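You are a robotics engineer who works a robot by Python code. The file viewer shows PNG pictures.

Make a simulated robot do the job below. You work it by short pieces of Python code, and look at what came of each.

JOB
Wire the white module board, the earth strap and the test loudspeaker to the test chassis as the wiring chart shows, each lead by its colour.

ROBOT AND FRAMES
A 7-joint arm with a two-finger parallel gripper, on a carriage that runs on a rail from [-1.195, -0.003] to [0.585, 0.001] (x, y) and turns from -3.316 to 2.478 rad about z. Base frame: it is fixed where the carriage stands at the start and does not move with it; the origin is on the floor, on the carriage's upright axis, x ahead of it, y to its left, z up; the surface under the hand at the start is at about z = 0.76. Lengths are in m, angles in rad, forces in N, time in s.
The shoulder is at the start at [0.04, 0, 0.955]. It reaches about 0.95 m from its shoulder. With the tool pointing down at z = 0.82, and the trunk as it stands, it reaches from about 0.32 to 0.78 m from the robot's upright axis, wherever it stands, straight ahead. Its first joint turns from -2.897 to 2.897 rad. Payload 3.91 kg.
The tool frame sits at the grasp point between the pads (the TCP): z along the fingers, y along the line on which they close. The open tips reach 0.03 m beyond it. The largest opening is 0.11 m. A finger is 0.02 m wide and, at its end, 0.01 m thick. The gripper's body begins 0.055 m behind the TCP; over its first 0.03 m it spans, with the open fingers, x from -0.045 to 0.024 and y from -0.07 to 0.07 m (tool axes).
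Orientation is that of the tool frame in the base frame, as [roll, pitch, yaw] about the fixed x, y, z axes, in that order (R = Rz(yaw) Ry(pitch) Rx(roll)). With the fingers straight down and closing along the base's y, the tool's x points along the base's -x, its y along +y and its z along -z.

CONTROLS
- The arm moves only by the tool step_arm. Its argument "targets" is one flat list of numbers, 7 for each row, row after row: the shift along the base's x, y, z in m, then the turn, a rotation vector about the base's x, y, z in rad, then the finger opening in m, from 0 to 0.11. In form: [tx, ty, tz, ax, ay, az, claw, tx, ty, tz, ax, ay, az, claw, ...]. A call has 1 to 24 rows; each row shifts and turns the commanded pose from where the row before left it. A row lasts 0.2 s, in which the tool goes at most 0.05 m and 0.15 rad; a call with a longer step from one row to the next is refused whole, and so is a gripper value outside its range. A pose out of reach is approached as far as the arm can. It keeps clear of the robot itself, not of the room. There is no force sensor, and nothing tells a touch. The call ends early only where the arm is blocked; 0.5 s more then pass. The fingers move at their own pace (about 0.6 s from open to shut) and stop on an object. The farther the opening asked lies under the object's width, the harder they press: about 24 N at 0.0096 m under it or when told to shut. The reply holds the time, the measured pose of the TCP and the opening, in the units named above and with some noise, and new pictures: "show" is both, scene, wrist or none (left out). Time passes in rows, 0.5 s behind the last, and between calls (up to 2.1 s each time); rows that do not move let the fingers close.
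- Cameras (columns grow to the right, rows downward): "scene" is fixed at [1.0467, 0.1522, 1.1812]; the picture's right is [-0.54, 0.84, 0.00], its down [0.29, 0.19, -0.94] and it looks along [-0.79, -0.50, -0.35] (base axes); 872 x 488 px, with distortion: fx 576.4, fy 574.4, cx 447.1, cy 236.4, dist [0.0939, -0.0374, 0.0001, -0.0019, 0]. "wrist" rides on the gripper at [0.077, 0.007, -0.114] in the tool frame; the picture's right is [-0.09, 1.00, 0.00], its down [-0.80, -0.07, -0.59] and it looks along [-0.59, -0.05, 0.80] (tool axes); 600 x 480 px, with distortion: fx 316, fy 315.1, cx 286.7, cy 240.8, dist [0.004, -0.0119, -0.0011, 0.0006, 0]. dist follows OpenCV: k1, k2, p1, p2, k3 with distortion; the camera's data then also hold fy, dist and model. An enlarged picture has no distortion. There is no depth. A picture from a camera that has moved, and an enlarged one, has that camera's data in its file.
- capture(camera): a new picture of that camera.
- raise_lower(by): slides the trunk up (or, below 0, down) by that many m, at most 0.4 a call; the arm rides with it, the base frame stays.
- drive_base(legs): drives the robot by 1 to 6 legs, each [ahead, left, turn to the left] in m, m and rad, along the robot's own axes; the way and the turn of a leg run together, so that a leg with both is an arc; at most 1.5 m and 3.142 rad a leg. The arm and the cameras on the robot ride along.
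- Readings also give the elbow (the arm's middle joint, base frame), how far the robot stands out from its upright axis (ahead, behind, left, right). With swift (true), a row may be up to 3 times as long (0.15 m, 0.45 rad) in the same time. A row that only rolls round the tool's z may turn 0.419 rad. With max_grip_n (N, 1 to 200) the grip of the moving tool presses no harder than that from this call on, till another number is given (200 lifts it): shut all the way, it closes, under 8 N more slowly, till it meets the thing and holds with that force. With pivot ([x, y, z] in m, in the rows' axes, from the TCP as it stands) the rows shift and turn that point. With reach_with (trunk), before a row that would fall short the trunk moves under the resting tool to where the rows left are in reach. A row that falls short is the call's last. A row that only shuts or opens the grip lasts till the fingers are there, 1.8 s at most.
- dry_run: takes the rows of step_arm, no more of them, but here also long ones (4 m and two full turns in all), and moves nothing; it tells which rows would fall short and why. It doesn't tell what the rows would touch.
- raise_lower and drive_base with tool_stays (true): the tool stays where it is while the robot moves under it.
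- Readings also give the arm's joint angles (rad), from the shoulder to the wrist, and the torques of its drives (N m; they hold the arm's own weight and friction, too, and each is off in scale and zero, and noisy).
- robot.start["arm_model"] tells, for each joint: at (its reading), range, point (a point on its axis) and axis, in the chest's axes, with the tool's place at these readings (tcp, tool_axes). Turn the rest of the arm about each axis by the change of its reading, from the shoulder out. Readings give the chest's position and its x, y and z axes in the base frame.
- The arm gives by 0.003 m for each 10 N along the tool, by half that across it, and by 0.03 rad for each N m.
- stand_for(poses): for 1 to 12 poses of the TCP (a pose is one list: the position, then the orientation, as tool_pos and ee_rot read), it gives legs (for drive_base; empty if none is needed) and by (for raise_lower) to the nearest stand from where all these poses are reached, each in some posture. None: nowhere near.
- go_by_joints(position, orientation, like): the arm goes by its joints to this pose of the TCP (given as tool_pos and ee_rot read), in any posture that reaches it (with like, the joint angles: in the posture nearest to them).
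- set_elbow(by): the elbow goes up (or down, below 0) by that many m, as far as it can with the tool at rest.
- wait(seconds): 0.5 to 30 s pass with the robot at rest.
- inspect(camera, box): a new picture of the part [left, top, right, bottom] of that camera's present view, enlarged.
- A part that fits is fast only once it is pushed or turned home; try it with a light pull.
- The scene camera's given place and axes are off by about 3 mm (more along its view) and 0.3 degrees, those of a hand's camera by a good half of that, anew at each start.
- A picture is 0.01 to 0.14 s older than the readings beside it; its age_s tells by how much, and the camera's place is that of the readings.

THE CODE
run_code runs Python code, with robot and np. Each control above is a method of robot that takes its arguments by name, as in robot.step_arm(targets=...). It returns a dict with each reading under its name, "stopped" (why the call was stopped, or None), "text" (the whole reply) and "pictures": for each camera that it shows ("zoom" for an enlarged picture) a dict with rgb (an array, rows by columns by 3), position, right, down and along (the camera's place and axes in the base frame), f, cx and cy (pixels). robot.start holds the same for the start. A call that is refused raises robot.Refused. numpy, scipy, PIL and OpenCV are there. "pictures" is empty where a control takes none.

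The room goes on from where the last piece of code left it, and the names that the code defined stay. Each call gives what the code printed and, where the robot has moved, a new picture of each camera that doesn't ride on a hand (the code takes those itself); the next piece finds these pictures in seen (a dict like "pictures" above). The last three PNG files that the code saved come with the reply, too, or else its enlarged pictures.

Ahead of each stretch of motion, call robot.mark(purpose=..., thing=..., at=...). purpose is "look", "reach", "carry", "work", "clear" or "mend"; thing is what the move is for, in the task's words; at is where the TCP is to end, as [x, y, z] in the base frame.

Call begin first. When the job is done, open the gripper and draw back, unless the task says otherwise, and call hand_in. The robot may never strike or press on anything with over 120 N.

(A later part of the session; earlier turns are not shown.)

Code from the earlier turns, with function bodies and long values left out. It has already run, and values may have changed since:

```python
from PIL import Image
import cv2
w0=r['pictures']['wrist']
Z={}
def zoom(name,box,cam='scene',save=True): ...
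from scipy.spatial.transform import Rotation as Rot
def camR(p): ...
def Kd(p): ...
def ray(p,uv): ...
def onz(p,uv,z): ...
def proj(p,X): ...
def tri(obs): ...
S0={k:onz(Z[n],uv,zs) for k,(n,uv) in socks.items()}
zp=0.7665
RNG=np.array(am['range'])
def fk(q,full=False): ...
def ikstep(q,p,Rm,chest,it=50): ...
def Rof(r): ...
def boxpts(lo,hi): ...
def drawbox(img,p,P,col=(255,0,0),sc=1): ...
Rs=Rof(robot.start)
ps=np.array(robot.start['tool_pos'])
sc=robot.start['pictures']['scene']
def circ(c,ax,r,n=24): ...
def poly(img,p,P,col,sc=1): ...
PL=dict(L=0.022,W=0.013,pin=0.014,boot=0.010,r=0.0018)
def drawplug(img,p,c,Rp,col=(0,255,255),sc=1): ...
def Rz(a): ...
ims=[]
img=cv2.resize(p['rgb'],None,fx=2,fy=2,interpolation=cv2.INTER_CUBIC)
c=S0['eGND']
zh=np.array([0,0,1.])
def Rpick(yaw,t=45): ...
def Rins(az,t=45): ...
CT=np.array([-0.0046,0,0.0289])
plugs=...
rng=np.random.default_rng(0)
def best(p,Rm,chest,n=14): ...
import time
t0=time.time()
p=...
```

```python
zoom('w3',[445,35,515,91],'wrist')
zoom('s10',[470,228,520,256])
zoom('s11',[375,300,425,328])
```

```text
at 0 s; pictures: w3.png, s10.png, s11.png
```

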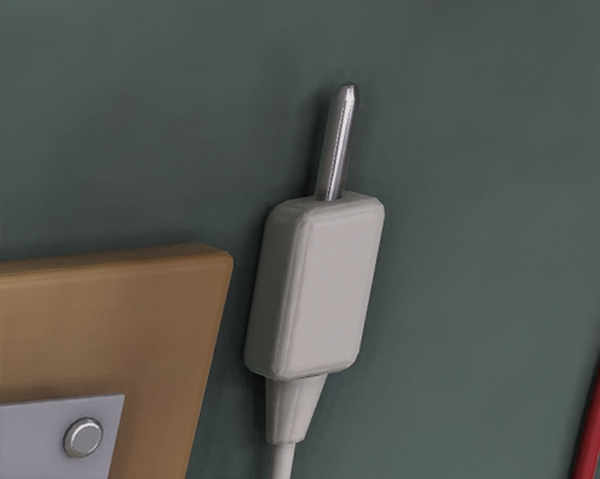

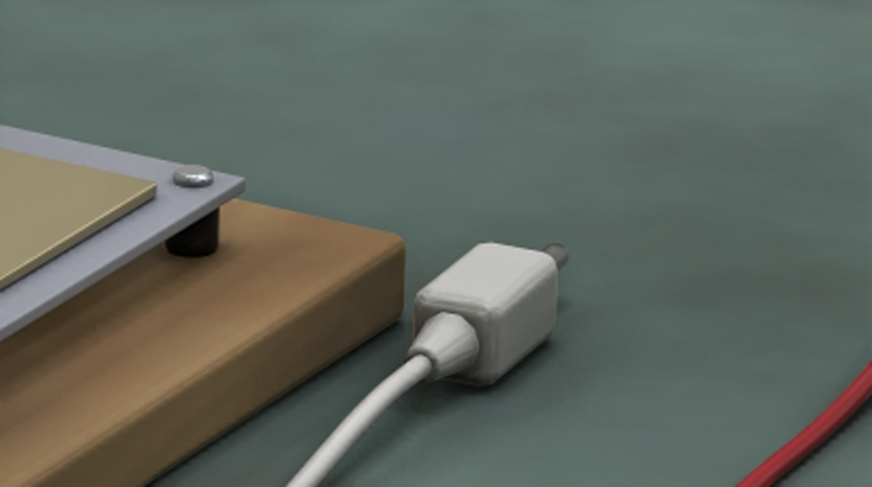

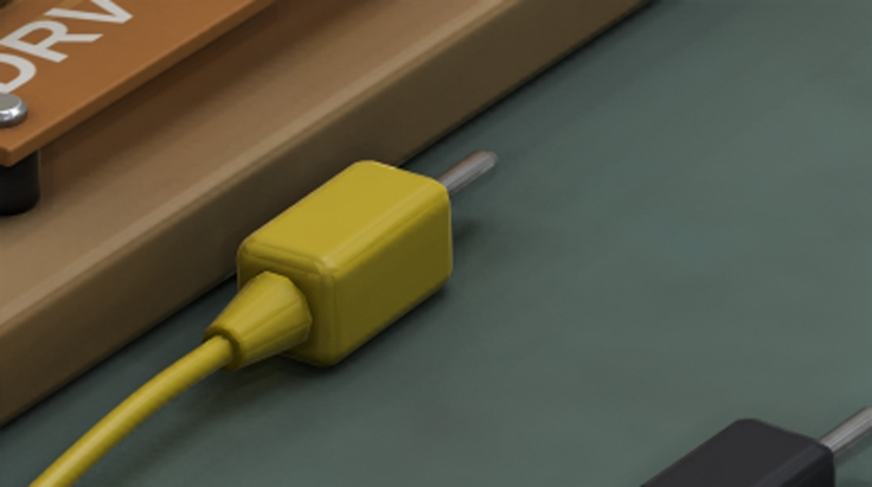

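```python
p=Z['w3']
print('wood top edge',onz(p,(233,262),0.7712),onz(p,(187,478),0.7712))
print('plug top',[onz(p,u,0.772) for u in [(305,215),(280,368),(382,212),(352,364)]])
print('plug axis',onz(p,(349,84),0.766),onz(p,(286,441),0.766))
p=Z['s10']
print('wood bottom',onz(p,(400,319),0.76),onz(p,(145,486),0.76))
print('wood top',onz(p,(403,243),0.7712))
print('plug axis',onz(p,(565,249),0.766),onz(p,(423,364),0.766))
p=Z['s11']
print('wood bottom',onz(p,(0,427),0.76),onz(p,(648,0),0.76))
print('plug axis',onz(p,(495,157),0.766),onz(p,(222,349),0.766))
print('plug bottom edge',onz(p,(340,362),0.7605),onz(p,(445,288),0.7605))
```

```text
wood top edge [ 0.0934 -0.3432  0.7712] [ 0.121  -0.3427  0.7712]
plug top [array([ 0.0883, -0.3353,  0.772 ]), array([ 0.1074, -0.3336,  0.772 ]), array([ 0.0889, -0.3249,  0.772 ]), array([ 0.1077, -0.3237,  0.772 ])]
plug axis [ 0.0739 -0.3305  0.766 ] [ 0.1185 -0.327   0.766 ]
wood bottom [ 0.0948 -0.3465  0.76  ] [ 0.1605 -0.3463  0.76  ]
wood top [ 0.0967 -0.3454  0.7712]
plug axis [ 0.0754 -0.3332  0.766 ] [ 0.1203 -0.3298  0.766 ]
wood bottom [ 0.4719 -0.3452  0.76  ] [ 0.3661 -0.3458  0.76  ]
plug axis [ 0.4119 -0.3314  0.766 ] [ 0.4572 -0.3299  0.766 ]
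plug bottom edge [ 0.4453 -0.3252  0.7605] [ 0.4281 -0.3256  0.7605]
at 0 s; pictures: none, as the robot has not moved
```

```python
from scipy.interpolate import CubicSpline, PchipInterpolator
from scipy.spatial.transform import RotationSpline, Slerp
CAMP=np.array([0.077,0.007,-0.114]); CAMR=np.diag([-1,1,-1.]).T@camR(w0)
def toolcam(p):
    Rm=camR(p)@CAMR.T; return np.array(p['position'])-Rm@CAMP,Rm
cmd=dict(p=toolcam(w0)[0],R=np.diag([-1,1,-1.]),w=0.11)
LOG=[]; last=dict(r=robot.start)
def dense(fn,n=200):
    return [fn(u) for u in np.linspace(0,1,n)]
def spline(wps,ref=np.zeros(3)):
    # wps: (point carried by the tool at ref, R, opening); starts from the commanded pose
    P=[cmd['p']+cmd['R']@ref]+[np.array(w[0],float) for w in wps];Rs_=[cmd['R']]+[w[1] for w in wps];Ws=[cmd['w']]+[w[2] for w in wps]
    d=[0]
    for i in range(1,len(P)):
        d.append(d[-1]+max(np.hypot(np.linalg.norm(P[i]-P[i-1]),0.25*Rot.from_matrix(Rs_[i]@Rs_[i-1].T).magnitude()),1e-4))
    d=np.array(d)/d[-1]
    fp=PchipInterpolator(d,np.array(P));fw=PchipInterpolator(d,Ws);sl=Slerp(d,Rot.from_matrix(Rs_))
    out=[]
    for u in np.linspace(0,1,240):
        Rm=sl(u).as_matrix();out.append((fp(u)-Rm@ref,Rm,float(fw(u))))
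    return out
def timed(D,v=0.042,w=0.13,ramp=2.0,nmin=1):
    c=[0]
    for a,b in zip(D[:-1],D[1:]):
        c.append(c[-1]+max(np.linalg.norm(b[0]-a[0])/v,Rot.from_matrix(b[1]@a[1].T).magnitude()/w,1e-9))
    c=np.array(c);n=max(nmin,int(np.ceil(c[-1]+ramp)))
    while True:
        k=np.arange(n)+0.5;sp=np.minimum(1,np.minimum(k,n-k)/max(ramp,1e-6));st=sp/sp.sum()*c[-1]
        if st.max()<=1.05:break
        n+=1
    idx=np.interp(np.cumsum(st),c,np.arange(len(D)));out=[]
    for f in idx:
        i=min(int(f),len(D)-2);g=f-i;a,b=D[i],D[i+1]
        Rm=(Rot.from_rotvec(g*Rot.from_matrix(b[1]@a[1].T).as_rotvec())).as_matrix()@a[1]
        out.append((a[0]+g*(b[0]-a[0]),Rm,a[2]+g*(b[2]-a[2])))
    return out
def rows(poses):
    p,Rm=cmd['p'],cmd['R'];out=[]
    for a in poses:
        out.append(np.r_[a[0]-p,Rot.from_matrix(a[1]@Rm.T).as_rotvec(),min(0.11,max(0,a[2]))]);p,Rm=a[0],a[1]
    return out
def dry(poses):
    st=max(1,int(np.ceil(len(poses)/24)));ps_=poses[::-1][::st][::-1]
    r=robot.dry_run(targets=[float(x) for x in np.ravel(rows(ps_))]);print(r['text']);return r
def run(poses,quiet=False,**kw):
    for i in range(0,len(poses),24):
        ch=poses[i:i+24]
        r=robot.step_arm(targets=[float(x) for x in np.ravel(rows(ch))],show='wrist',**kw)
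        cmd.update(p=ch[-1][0].copy(),R=ch[-1][1].copy(),w=ch[-1][2]);last['r']=r
        w=robot.capture(camera='wrist')['pictures']['wrist'];last['w']=w
        pc,Rc=toolcam(w);LOG.append(dict(cmd=dict(cmd),r={k:v for k,v in r.items() if k!='pictures'},w=w))
        if not quiet or r['stopped']:
            print('n',len(ch),'t',r['time'],'stop',r['stopped'],'cmd',cmd['p'],'cam-cmd mm',((pc-cmd['p'])*1e3).round(1),'rot',Rot.from_matrix(Rc@cmd['R'].T).as_rotvec().round(4),'read-cmd',((np.array(r['tool_pos'])-cmd['p'])*1e3).round(1),'grip',r['gripper_width'],'\n q',r['joint angles'],'tq',r['joint torques'],'chest',r['chest position'])
        if r['stopped']: print(r['text']);return r
    return r
def zat(name,X,half,cam='wrist',save=True):
    # enlarged picture round a 3-D point
    p=last['w'] if cam=='wrist' else sc;u=proj(p,X);asp=0.8 if cam=='wrist' else 488/872
    Wd,Ht=(600,480) if cam=='wrist' else (872,488)
    hx,hy=half,half*asp;u=np.clip(u,[hx,hy],[Wd-hx,Ht-hy])
    return zoom(name,[int(round(x)) for x in (u[0]-hx,u[1]-hy,u[0]+hx,u[1]+hy)],cam,save)
print(cmd)
cW=np.array([0.0985,-0.3285,0.766]);RW=Rpick(182)
P=timed(spline([(cW+[0.003,-0.03,0.11],Rpick(181.5,36),0.04),(cW+[0,0.004,0.028],RW,0.02)],CT))
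print(len(P));r=dry(P)
```

```text
{'p': array([ 0.098 , -0.5592,  1.0728]), 'R': array([[-1.,  0.,  0.],
       [ 0.,  1.,  0.],
       [ 0.,  0., -1.]]), 'w': 0.11}
11
every row is in reach
at 0 s; pictures: scene
```

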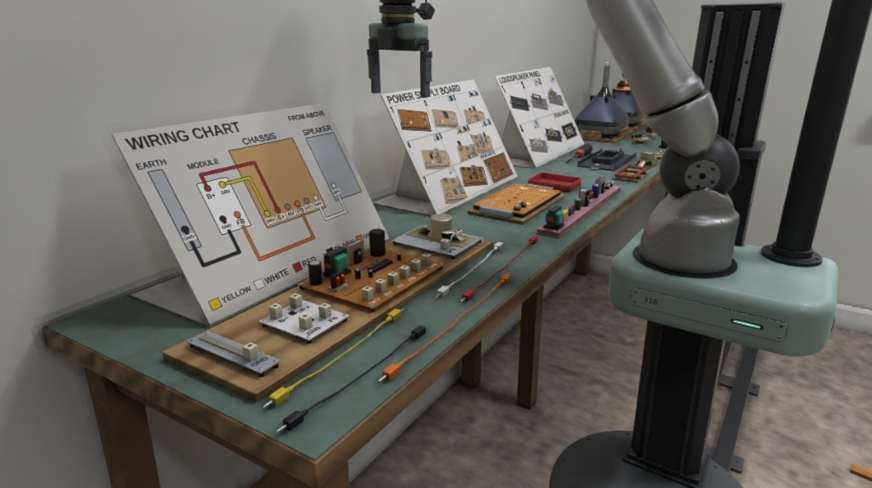

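```python
robot.mark(purpose='reach',thing='white lead, left plug',at=[float(x) for x in cW-RW@CT])
r=run(P)
Image.fromarray(last['w']['rgb']).save('a.png')
zat('w4',cW+[0,0,0.01],65)
zat('s12',cW+[0.01,0,0.015],45,'scene')
print(last['w']['age_s'])
```

```text
n 11 t 3.0 stop None cmd [ 0.1157 -0.3239  0.8177] cam-cmd mm [ 1.   1.  -1.8] rot [ 0.0016 -0.0002  0.0024] read-cmd [-1.1  1.8 -1.9] grip 0.0198 
 q [0.696, 0.494, -0.304, 2.255, -0.637, 0.97, -0.517] tq [1.1, -14.12, -2.06, -3.85, -0.24, 0.46, -0.17] chest [-0.0004, -0.0006, 0.956]
0.105
at 3 s; pictures: scene, a.png, w4.png, s12.png
```

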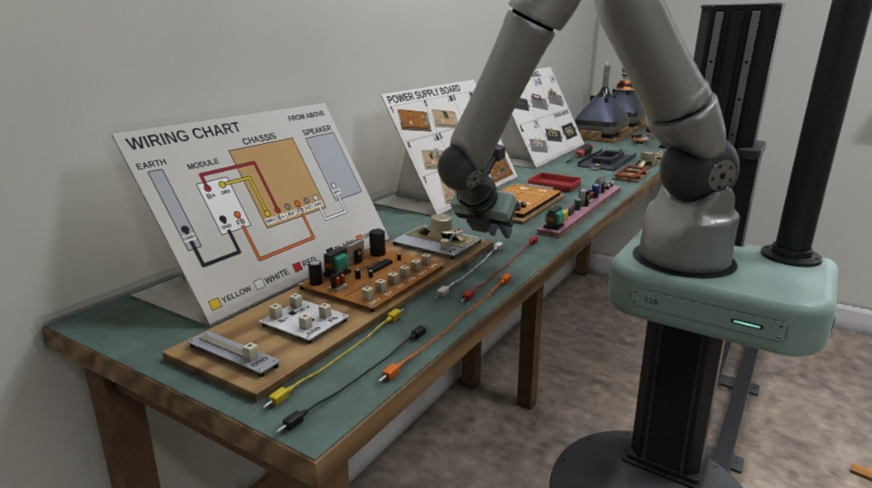

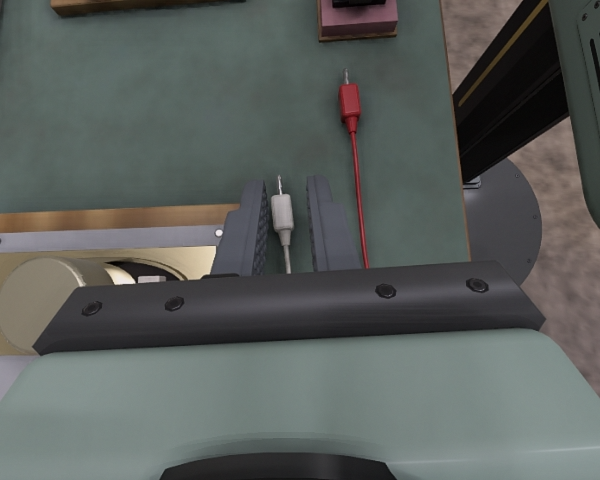

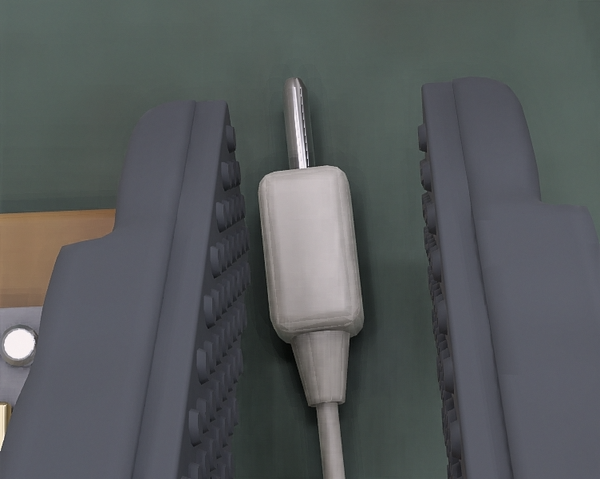

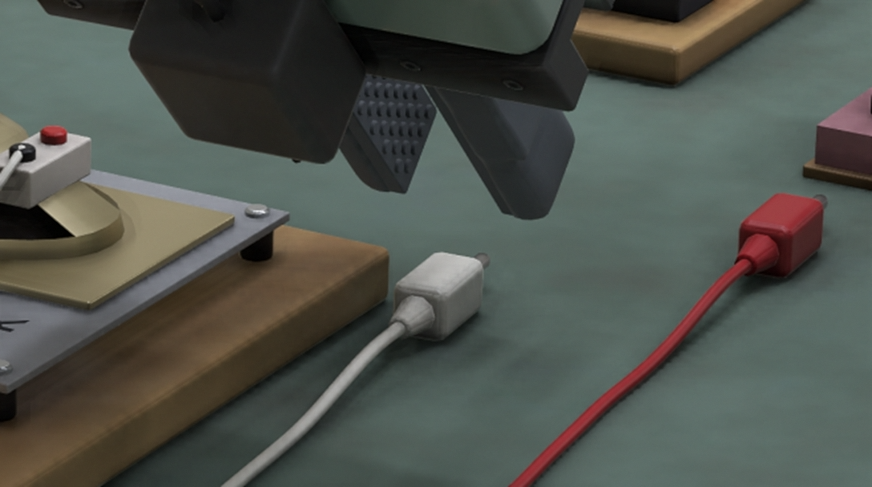

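```python
w1=robot.capture(camera='wrist')['pictures']['wrist'];print(w1['position'],last['w']['position'],Z['w4']['position'],w1['along'],last['w']['along'])
last['w']=w1
p=zat('w4b',cW+[0,0,0.01],65,save=False)
def fingers(img,p,pc,Rc,w,col=(255,255,0),sc=1):
    for s in (-1,1):
        ys=sorted([s*w/2,s*(w/2+0.01)])
        drawbox(img,p,boxpts((-.01,ys[0],0.005),(.01,ys[1],.03))@Rc.T+pc,col,sc)
p=Z['w4'];pc,Rc=toolcam(p)
A=onz(p,(293,78),0.766);B=onz(p,(327,402),0.766);print(A,B,np.linalg.norm(A-B))
print('tri tip',tri([(p,(293,78)),(Z['w3'],(349,84))]),tri([(p,(293,78)),(Z['s10'],(565,249))]))
print('tri boot',tri([(p,(327,402)),(Z['w3'],(286,441))]),tri([(p,(327,402)),(Z['s10'],(423,364))]))
print('tri screw',tri([(p,(19,343)),(Z['w3'],(84,437))]),tri([(p,(19,343)),(Z['s10'],(193,174))]))
d=(A-B)/np.linalg.norm(A-B);c=A-d*0.0248
img=cv2.resize(p['rgb'],None,fx=2,fy=2,interpolation=cv2.INTER_CUBIC)
drawplug(img,p,c,Rz(np.arctan2(d[1],d[0])),(255,0,0),2);fingers(img,p,pc,Rc,0.02,sc=2)
Image.fromarray(img).save('a.png')
print(c,np.degrees(np.arctan2(d[1],d[0])),Rc.T@(c-pc))
ps_=dict(Z['s12']);ps_['position']=ps_['position']+0.0035*ps_['right']
img=cv2.resize(ps_['rgb'],None,fx=2,fy=2,interpolation=cv2.INTER_CUBIC)
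drawplug(img,ps_,c,Rz(np.arctan2(d[1],d[0])),(255,0,0),2);fingers(img,ps_,pc,Rc,0.02,sc=2)
Image.fromarray(img[:800,400:1400]).save('b.png')
```

```text
[ 0.1425 -0.3151  0.951 ] [ 0.1425 -0.3151  0.951 ] [ 0.1425 -0.3151  0.951 ] [-0.1483 -0.0575 -0.9872] [-0.1483 -0.0575 -0.9872]
[ 0.0737 -0.3299  0.766 ] [ 0.1174 -0.3264  0.766 ] 0.04390901457437986
tri tip (array([ 0.0738, -0.3301,  0.7657]), [0.28, 0.28]) (array([ 0.0748, -0.3315,  0.7663]), [1.85, 1.85])
tri boot (array([ 0.118 , -0.3267,  0.7661]), [0.6, 0.6]) (array([ 0.1184, -0.3283,  0.7656]), [2.14, 2.14])
tri screw (array([ 0.1115, -0.3629,  0.7808]), [0.58, 0.58]) (array([ 0.112 , -0.3649,  0.781 ]), [2.4, 2.4])
[ 0.0984 -0.3279  0.766 ] -175.45776515014916 [-0.0223 -0.0045  0.0483]
at 3 s; pictures: a.png, b.png
```

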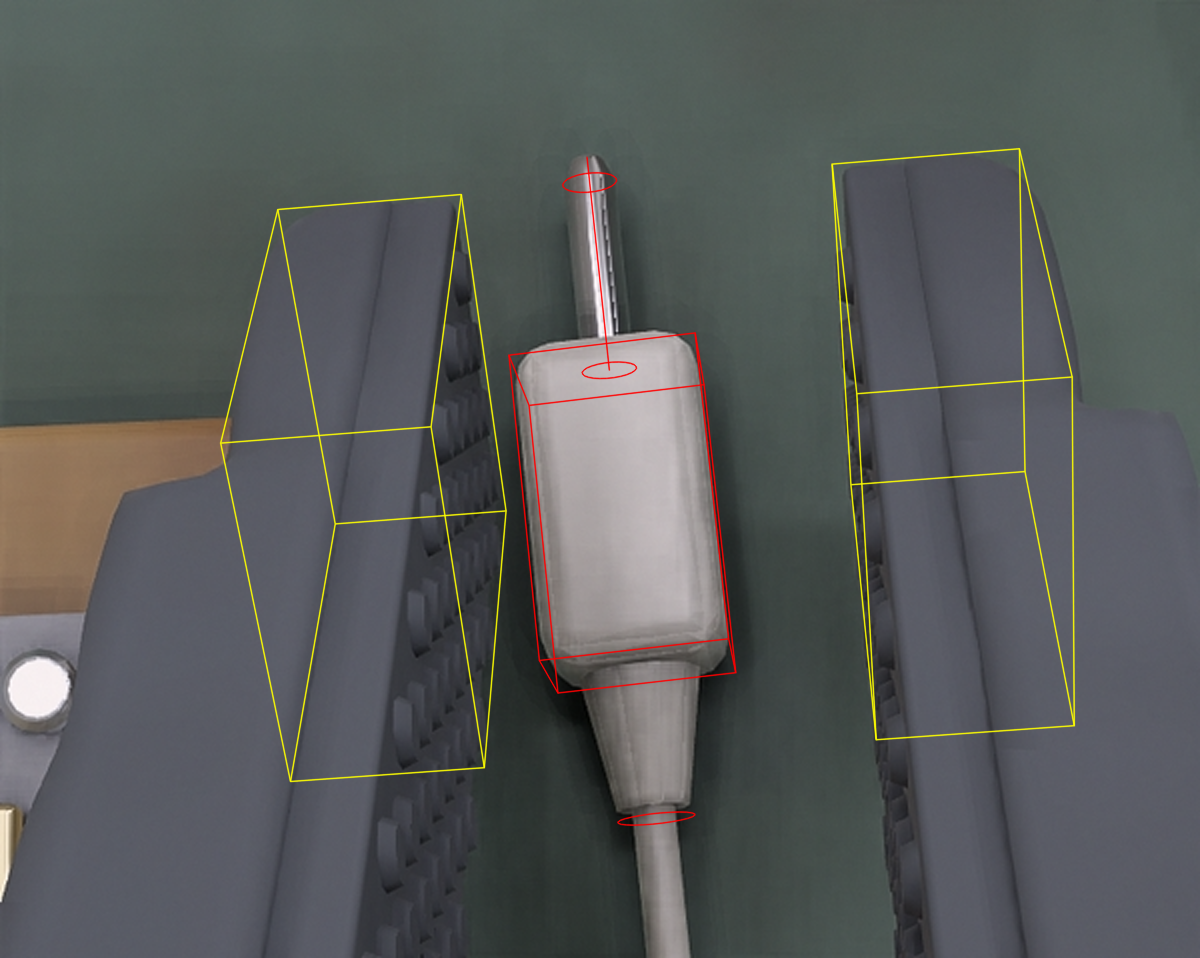

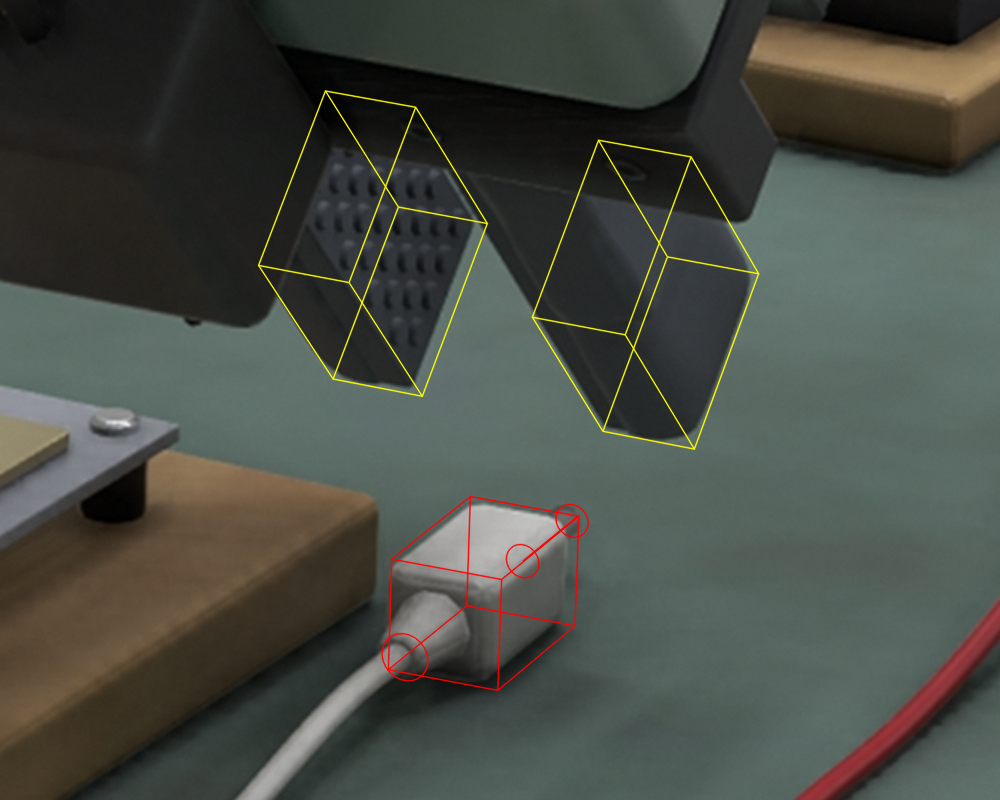

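```python
PL.update(pin=0.014,r=0.0016)
def off(): return toolcam(last['w'])[0]-cmd['p']
def pose(c,Rm,w,o=None,ref=None):
    ref=CT if ref is None else ref
    return (np.array(c,float)-Rm@ref-(OFF if o is None else o),Rm,w)
OFF=off()
seq=[(0.094,-0.3252,0.788),(0.086,-0.3261,0.780),(0.0835,-0.3261,0.7735),(0.0835,-0.3261,0.772),(0.0835,-0.3225,0.772),(0.0835,-0.3175,0.772),(0.087,-0.3185,0.7705),(0.093,-0.3198,0.768),(0.0976,-0.3198,0.7665)]
r=run([pose(c,RW,0.02) for c in seq])
def showpick(c,half=65):
    p=zat('wz',c+[0,0,0.003],half,save=False);pc,Rc=toolcam(p)
    img=cv2.resize(p['rgb'],None,fx=1.5,fy=1.5,interpolation=cv2.INTER_CUBIC)
    drawplug(img,p,pc+Rc@CT,Rc@PLT,(255,0,0),1.5);Image.fromarray(img).save('a.png')
    zat('sz',c+[0.005,0,0.008],40,'scene')
s45=np.sqrt(.5);PLT=np.array([[s45,0,s45],[0,-1,0],[s45,0,-s45]]).T
showpick(np.array(seq[-1]))
```

```text
n 9 t 5.3 stop None cmd [ 0.1138 -0.3202  0.792 ] cam-cmd mm [-0.1  1.1 -1.4] rot [0.0015 0.0009 0.0027] read-cmd [-1.2  0.4 -1.3] grip 0.0198 
 q [0.695, 0.559, -0.304, 2.264, -0.646, 0.908, -0.476] tq [0.87, -14.46, -1.89, -3.42, -0.19, 0.45, -0.14] chest [-0.0004, -0.0006, 0.956]
at 5 s; pictures: scene, a.png, sz.png
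```

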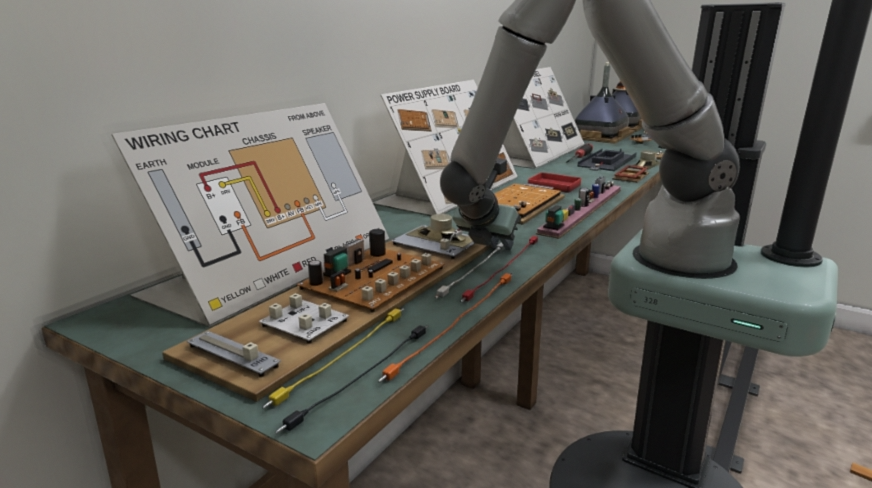

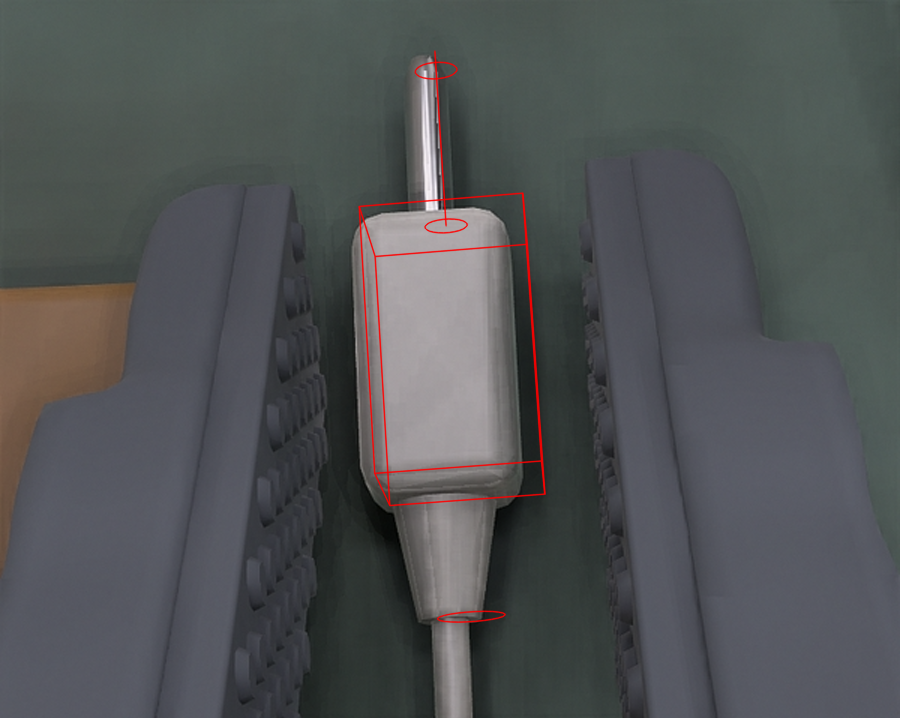

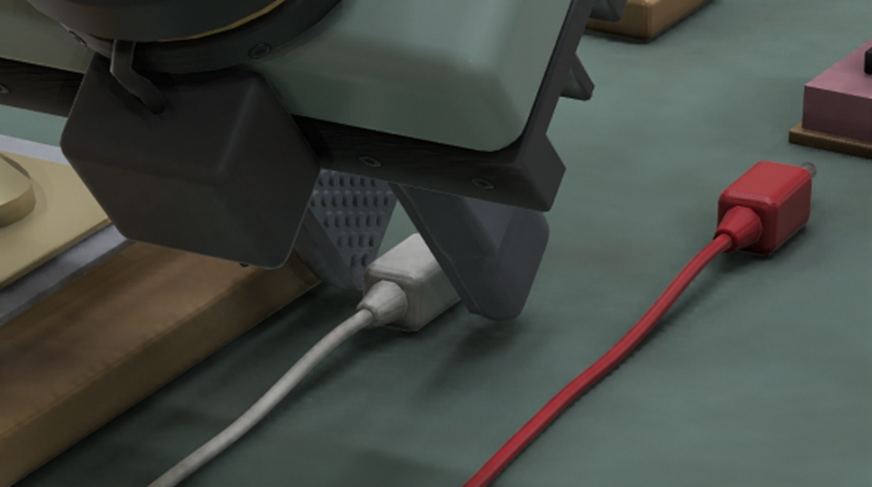

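```python
r=run([(cmd['p']+[0.0005,-0.0005,-0.0008],cmd['R'],0.02),(cmd['p']+[0.0005,-0.0005,-0.0008],cmd['R'],0.0)])
showpick(toolcam(last['w'])[0]+cmd['R']@CT)
```

```text
n 2 t 6.0 stop None cmd [ 0.1143 -0.3207  0.7912] cam-cmd mm [-0.3 -0.  -0.5] rot [0.0035 0.0029 0.0012] read-cmd [-0.7  1.   0.3] grip 0.011 
 q [0.696, 0.562, -0.304, 2.26, -0.644, 0.909, -0.478] tq [0.06, -13.44, -1.46, -3.74, -0.07, 0.12, -0.04] chest [-0.0005, -0.0005, 0.9561]
at 6 s; pictures: scene, a.png, sz.png
```

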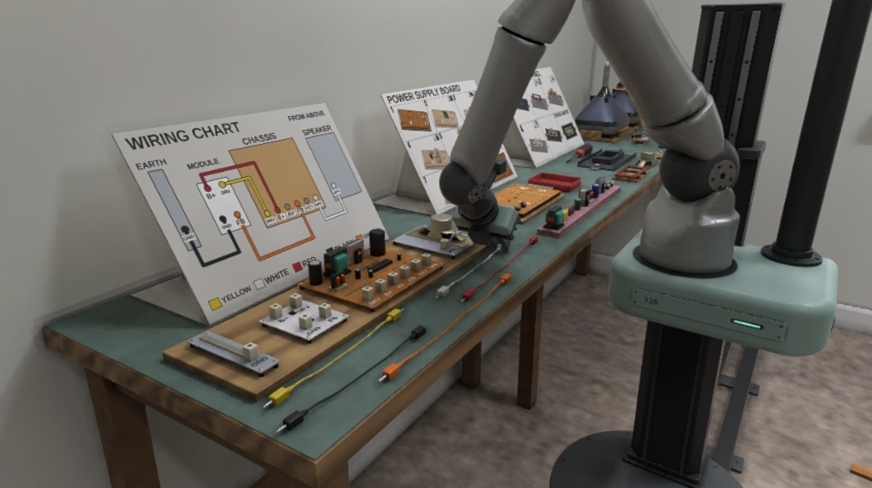

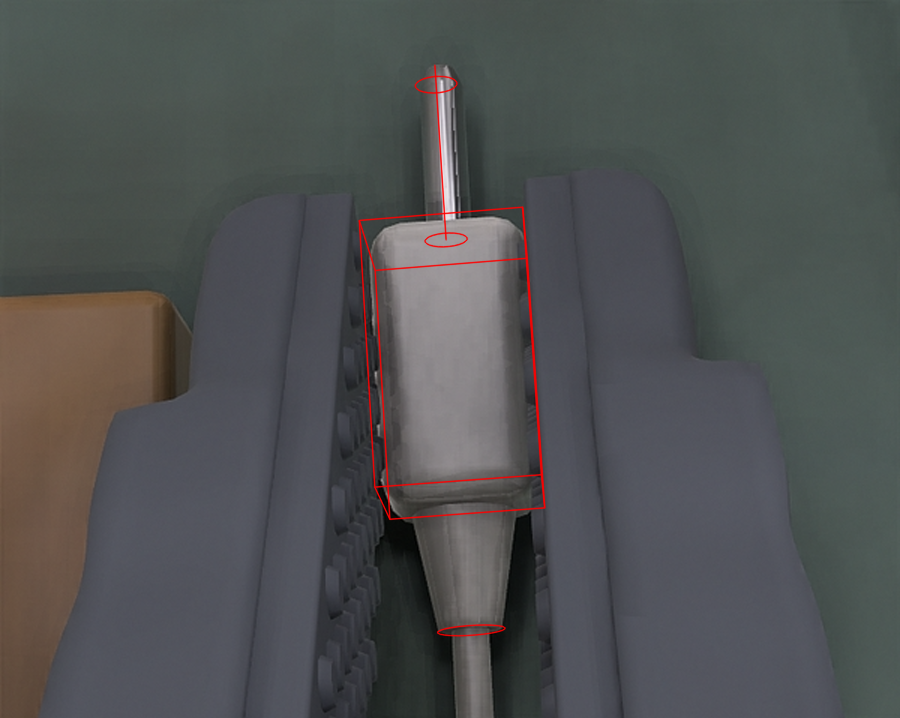

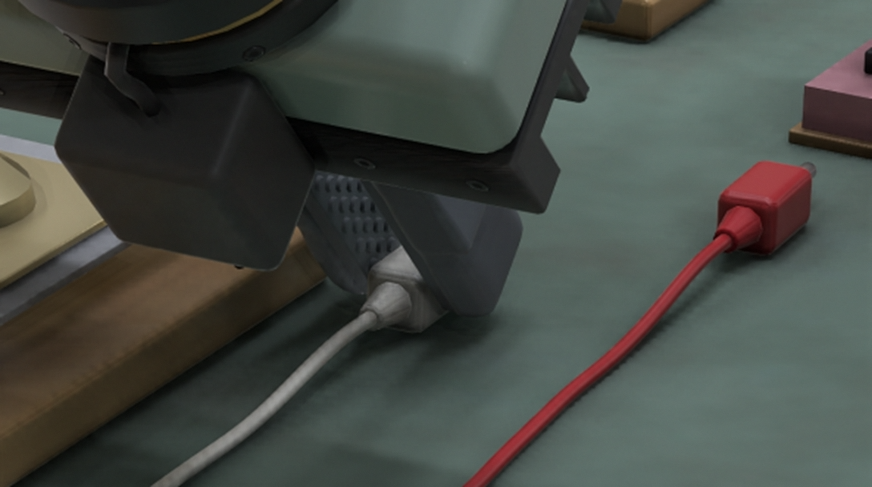

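```python
print('magnet',tri([(Z['s2'],(528,78)),(Z['w2'],(310,265))]))
sS=onz(Z['w2'],(388,380),0.7992);print(sS)
def mixR(A,B,f): return Slerp([0,1],Rot.from_matrix([A,B]))(f).as_matrix()
OFF=np.array([0,0.0005,-0.001])
RI=Rins(-5);R0=cmd['R']
end=sS+[0,0,0.024+0.007]
P=timed(spline([(np.array([0.108,-0.323,0.797]),mixR(R0,RI,0.15),0),(np.array([0.165,-0.36,0.832]),mixR(R0,RI,0.65),0),(end-OFF,RI,0)],CT))
r=dry(P)
if 'every row' in r['text']:
    robot.mark(purpose='carry',thing='white lead, left plug to the speaker SPK socket',at=[float(x) for x in sS+[0,0,0.01]-RI@CT])
    r=run(P)
    Image.fromarray(last['w']['rgb']).save('a.png')
    zat('wz',sS+[0,0,0.015],65);zat('sz',sS+[0,0,0.015],55,'scene')
```

```text
magnet (array([ 0.1479, -0.4321,  0.8214]), [2.05, 2.05])
[ 0.1975 -0.3905  0.7992]
every row is in reach
n 15 t 9.5 stop None cmd [ 0.1739 -0.389   0.8484] cam-cmd mm [-0.8  0.6  0.1] rot [0.0003 0.0009 0.0002] read-cmd [-0.3 -0.8 -0.1] grip 0.011 
 q [1.679, 0.379, 0.091, 2.281, 1.155, 0.838, -2.471] tq [0.0, -13.61, 0.28, -4.65, 0.39, 0.36, -0.08] chest [-0.0004, -0.0006, 0.9559]
at 10 s; pictures: scene, a.png, wz.png, sz.png
```

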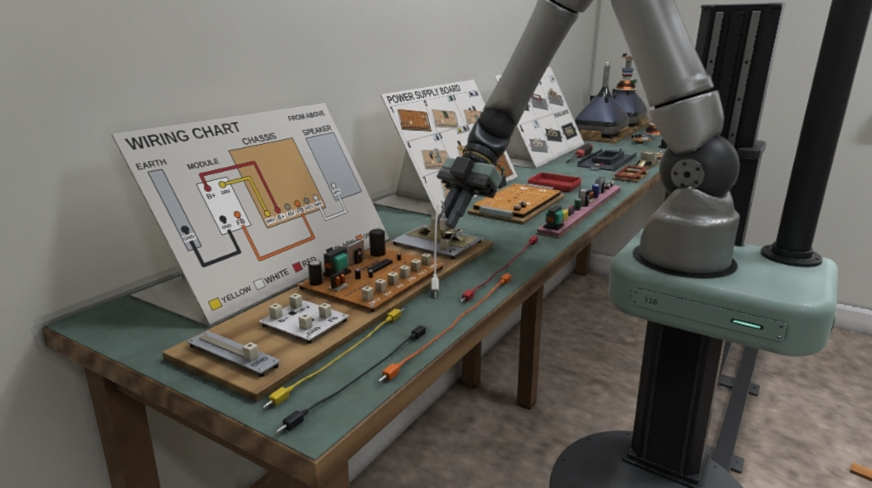

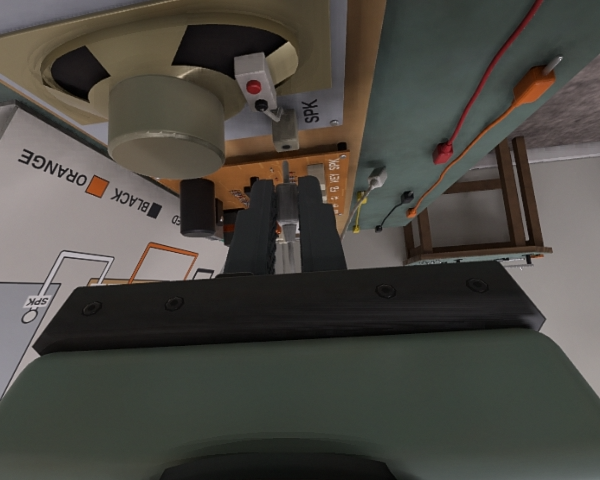

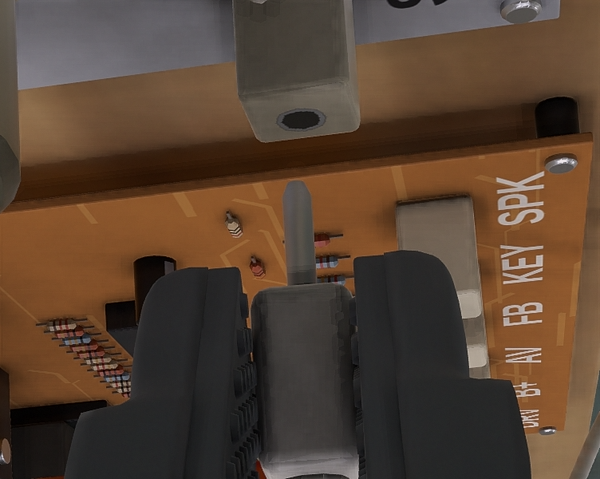

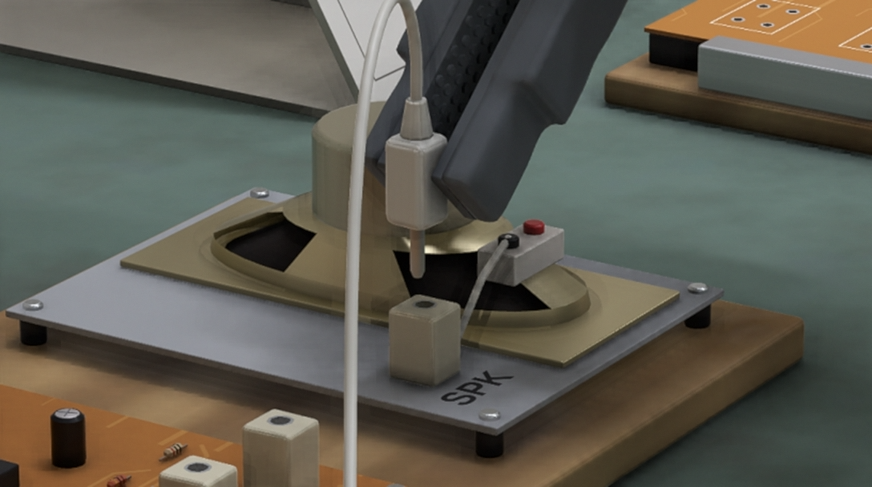

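```python
def big(name,X,half,cam,k=2):
    p=zat(name,X,half,cam,save=False);return p
pw=big('wz2',sS+[0,0,0.008],32,'wrist');Image.fromarray(pw['rgb']).save('a.png')
ps_=big('sz2',sS+[0,0,0.012],26,'scene');Image.fromarray(ps_['rgb']).save('b.png')
H=tri([(Z['wz'],(301,119.5)),(Z['sz'],(424,304))]);T=tri([(Z['wz'],(295.5,182)),(Z['sz'],(418,277))]);B=tri([(Z['wz'],(302,290)),(Z['sz'],(416,222))])
print(H,T,(T[0]-H[0])*1e3)
pc,Rc=toolcam(Z['wz']);print('tip tool',Rc.T@(T[0]-pc),CT+0.024*PLT[:,0])
```

```text
(array([ 0.2012, -0.391 ,  0.799 ]), [1.63, 1.63]) (array([ 0.2023, -0.3921,  0.8061]), [1.45, 1.45]) [ 1.1702 -1.1366  7.0855]
tip tool [ 0.0091 -0.0011  0.0507] [0.0124 0.     0.0459]
at 10 s; pictures: a.png, b.png
```

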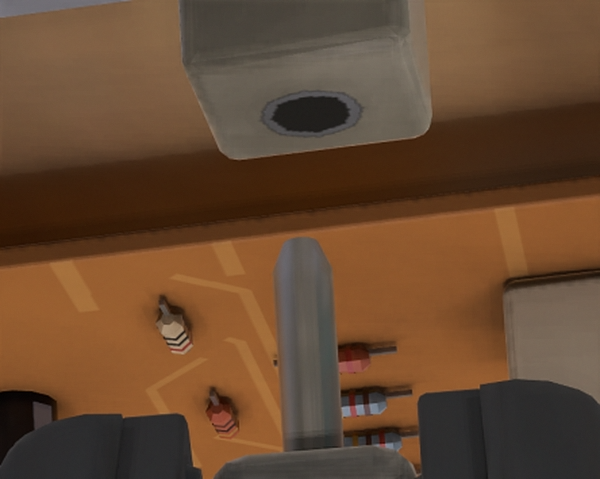

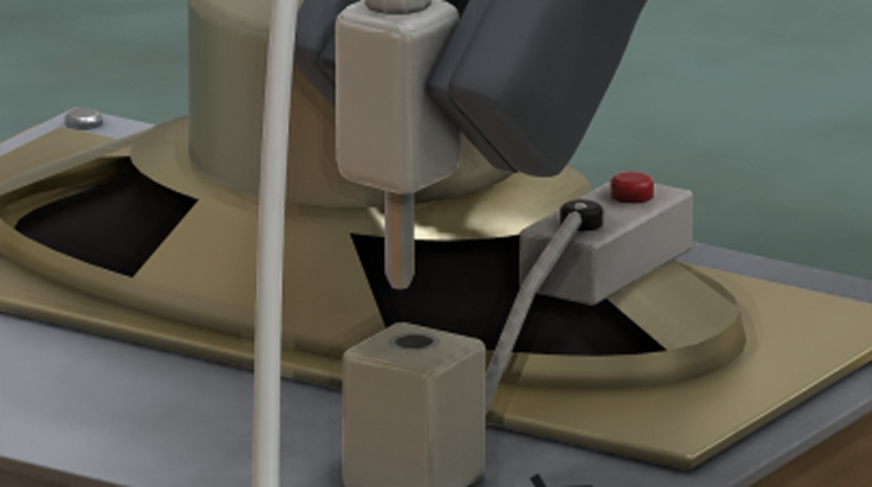

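```python
def fix(p):
    q=dict(p);q['position']=np.array(p['position'])+0.0041*np.array(p['right']);return q
H=tri([(Z['wz2'],(311.5,113.5)),(fix(Z['sz2']),(414.5,341.5))]);T=tri([(Z['wz2'],(300,242)),(fix(Z['sz2']),(400,286.5))])
print(H,T,(T[0]-H[0])*1e3)
print('tip tool',Rc.T@(T[0]-pc),CT+0.024*PLT[:,0])
def axisdir(obs):
    ns=[]
    for p,a,b in obs:
        n=np.cross(ray(p,a)[1],ray(p,b)[1]);ns.append(n/np.linalg.norm(n))
    d=np.cross(*ns);d/=np.linalg.norm(d);return d*np.sign(d[2])
print('axis',axisdir([(Z['wz'],(296.5,195),(311,465)),(Z['sz'],(418,277),(416,100))]))
CORR=[(Z['wz2'],(311.5,113.5),Z['sz2'],(414.5,341.5))]
```

```text
(array([ 0.1979, -0.3894,  0.7994]), [0.01, 0.01]) (array([ 0.1991, -0.3907,  0.8065]), [0.01, 0.01]) [ 1.1636 -1.2915  7.1093]
tip tool [0.0112 0.0001 0.0481] [0.0124 0.     0.0459]
axis [-0.0004 -0.0105  0.9999]
at 10 s; pictures: none, as the robot has not moved
```

```python
def rel(*ds,w=None):
    p=cmd['p'].copy();out=[]
    for d in ds:
        p=p+np.array(d,float)*1e-3;out.append((p.copy(),cmd['R'],cmd['w'] if w is None else w))
    return out
sS=H[0]
r=run(rel((-0.8,0.9,-3.5),(-0.4,0.4,-2.3)))
def two(X,hw=32,hs=26):
    a=zat('wz',X,hw,'wrist',save=False);Image.fromarray(a['rgb']).save('a.png')
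    b=zat('sz',X+[0.002,-0.0035,0.004],hs,'scene',save=False);Image.fromarray(b['rgb']).save('b.png')
two(sS+[0,0,0.006])
```

```text
n 2 t 10.4 stop None cmd [ 0.1727 -0.3877  0.8426] cam-cmd mm [0.6 0.8 0. ] rot [-0.001   0.0034  0.0007] read-cmd [-0.6  0.8 -1.3] grip 0.011 
 q [1.682, 0.391, 0.091, 2.288, 1.168, 0.829, -2.496] tq [0.42, -13.4, 0.41, -4.11, 0.45, 0.4, -0.05] chest [-0.0004, -0.0007, 0.9559]
at 10 s; pictures: scene, a.png, b.png
```

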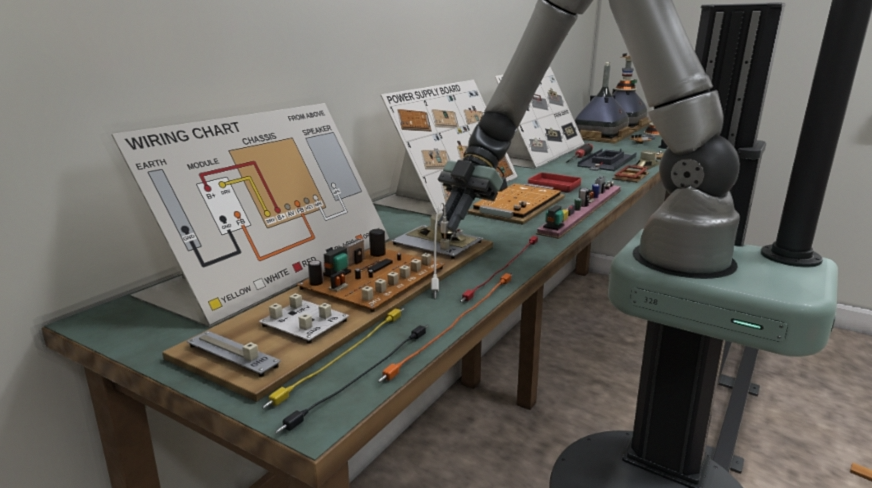

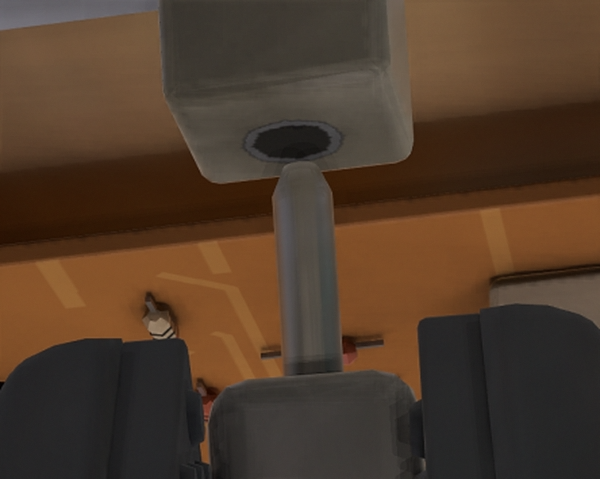

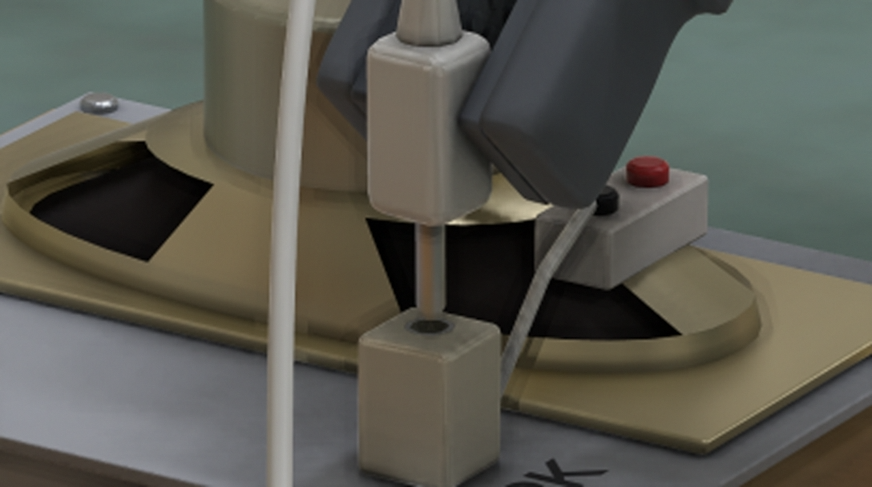

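```python
robot.mark(purpose='work',thing='white lead, press plug into the speaker SPK socket',at=[float(x) for x in cmd['p']-[0,0,0.0153]])
r=run(rel((0,-0.2,-3),(0,0,-4.5),(0,0,-4.5),(0,0,-3.5),(0,0,-2)))
two(sS+[0,0,0.004],40)
```

```text
n 5 t 11.7 stop None cmd [ 0.1727 -0.3879  0.8251] cam-cmd mm [-0.1  0.1  0.8] rot [-0.0023 -0.0039  0.0012] read-cmd [-0.9  0.8  1.4] grip 0.011 
 q [1.689, 0.435, 0.096, 2.29, 1.203, 0.817, -2.555] tq [1.3, -10.92, -0.34, -2.99, 0.07, -0.39, -0.17] chest [-0.0005, -0.0004, 0.956]
at 12 s; pictures: scene, a.png, b.png
```

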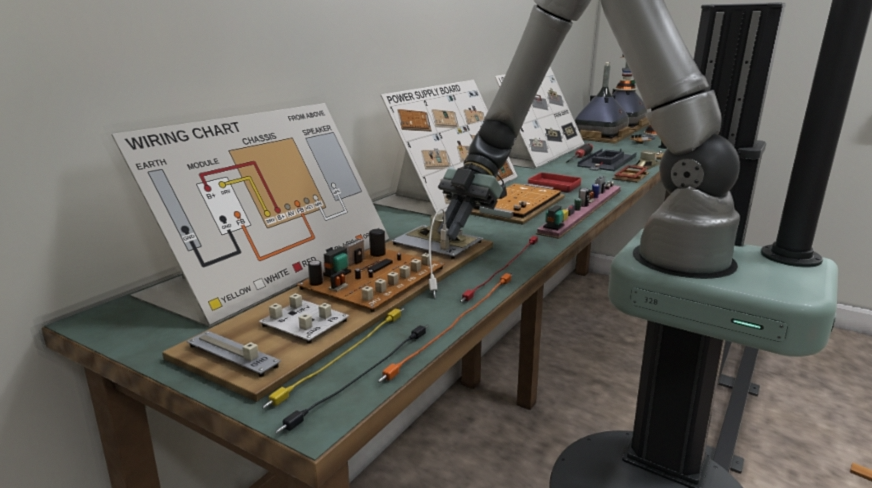

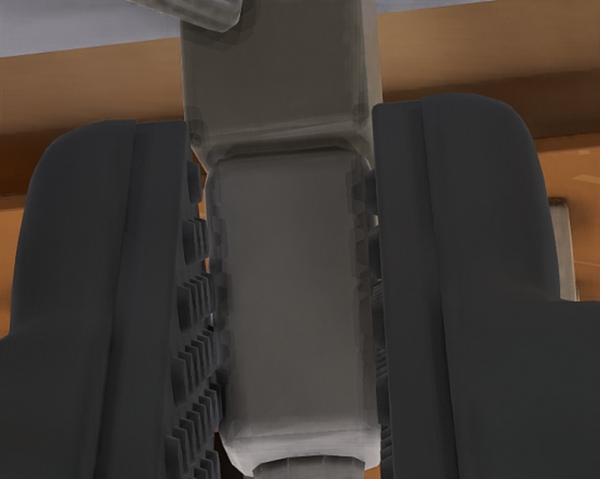

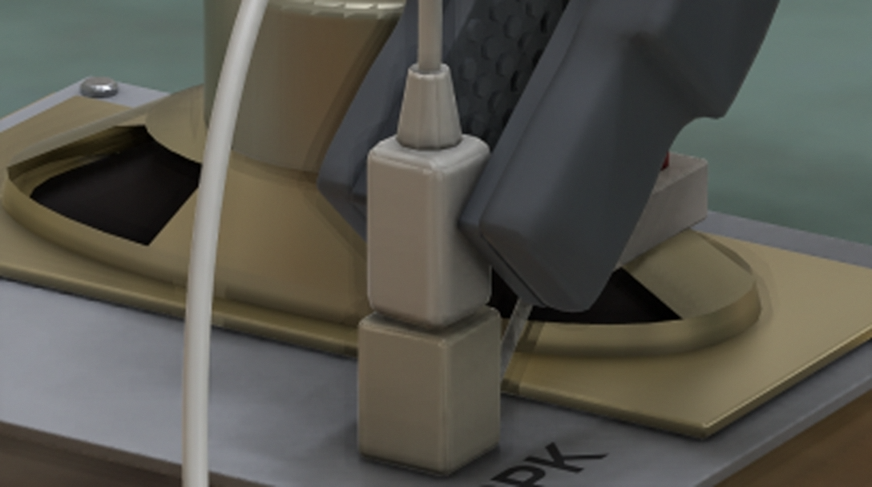

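```python
def seatview(Sx,az,name='a.png',half=16,dz=0.0):
    p=fix(zat('sq',Sx+[0.002,-0.0035,0.009],half*1.8,'scene',save=False))
    img=cv2.resize(p['rgb'],None,fx=2,fy=2,interpolation=cv2.INTER_CUBIC)
    drawplug(img,p,Sx+[0,0,0.010+dz],Rins(az)@PLT,(255,0,0),2)
    drawbox(img,p,boxpts((-.0065,-.0065,-.018),(.0065,.0065,0))+Sx,(0,255,0),2)
    Image.fromarray(img[:,500:1250]).save(name);return p
p=seatview(sS,-5)
print(proj(fix(Z['sz']),[sS,sS+[0,0,0.001],sS+[0,0,0.03]]))
print([ (l['cmd']['p'][2].round(4),toolcam(l['w'])[0][2].round(4),l['r']['tool_pos'][2]) for l in LOG[-3:]])
```

```text
[[429.8398 310.0461]
 [429.8275 302.2055]
 [429.4667  72.5941]]
[(np.float64(0.8484), np.float64(0.8485), 0.8483), (np.float64(0.8426), np.float64(0.8426), 0.8413), (np.float64(0.8251), np.float64(0.8259), 0.8265)]
at 12 s; pictures: a.png
```

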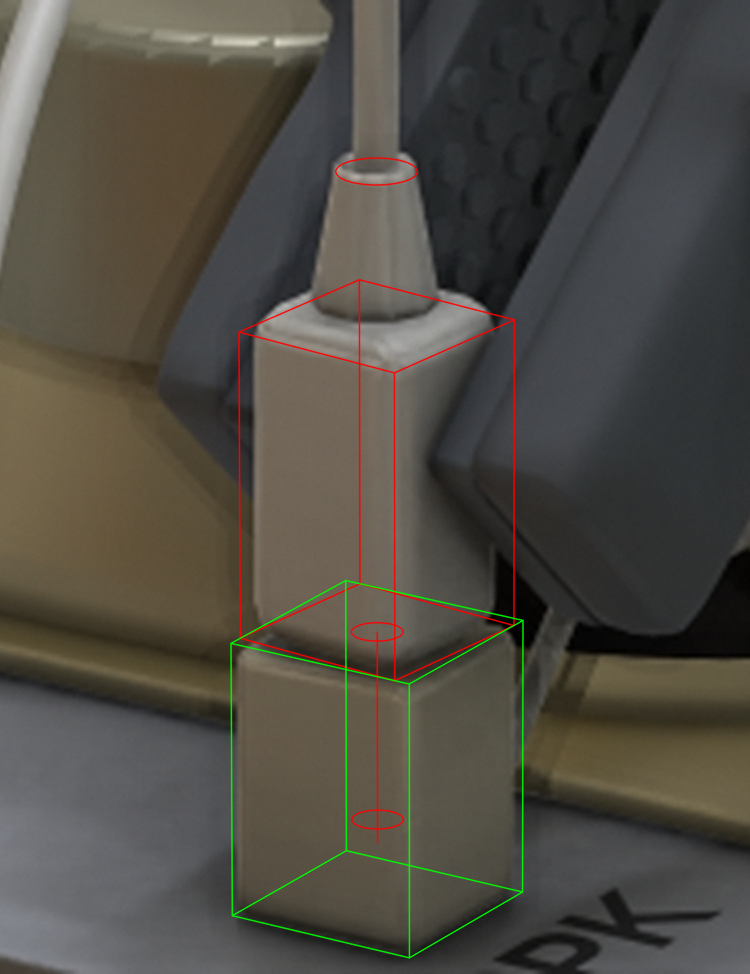

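```python
before=Z['sq']
robot.mark(purpose='work',thing='white lead, light pull on the plug in the speaker SPK socket',at=[float(x) for x in cmd['p']+[0,0,0.0032]])
r=run(rel((0,0,2),(0,0,1.2)))
p=seatview(sS,-5)
zat('s13',np.array([0.3,-0.34,0.80]),70,'scene')
```

```text
n 2 t 12.7 stop None cmd [ 0.1727 -0.3879  0.8283] cam-cmd mm [-0.1 -0.1 -2. ] rot [-0.0008 -0.0001  0.0002] read-cmd [-0.7  0.8 -1.6] grip 0.011 
 q [1.688, 0.431, 0.094, 2.29, 1.199, 0.813, -2.548] tq [0.71, -15.65, 0.51, -4.31, 0.52, 0.77, -0.01] chest [-0.0003, -0.0007, 0.9558]
at 13 s; pictures: scene, a.png, s13.png
```

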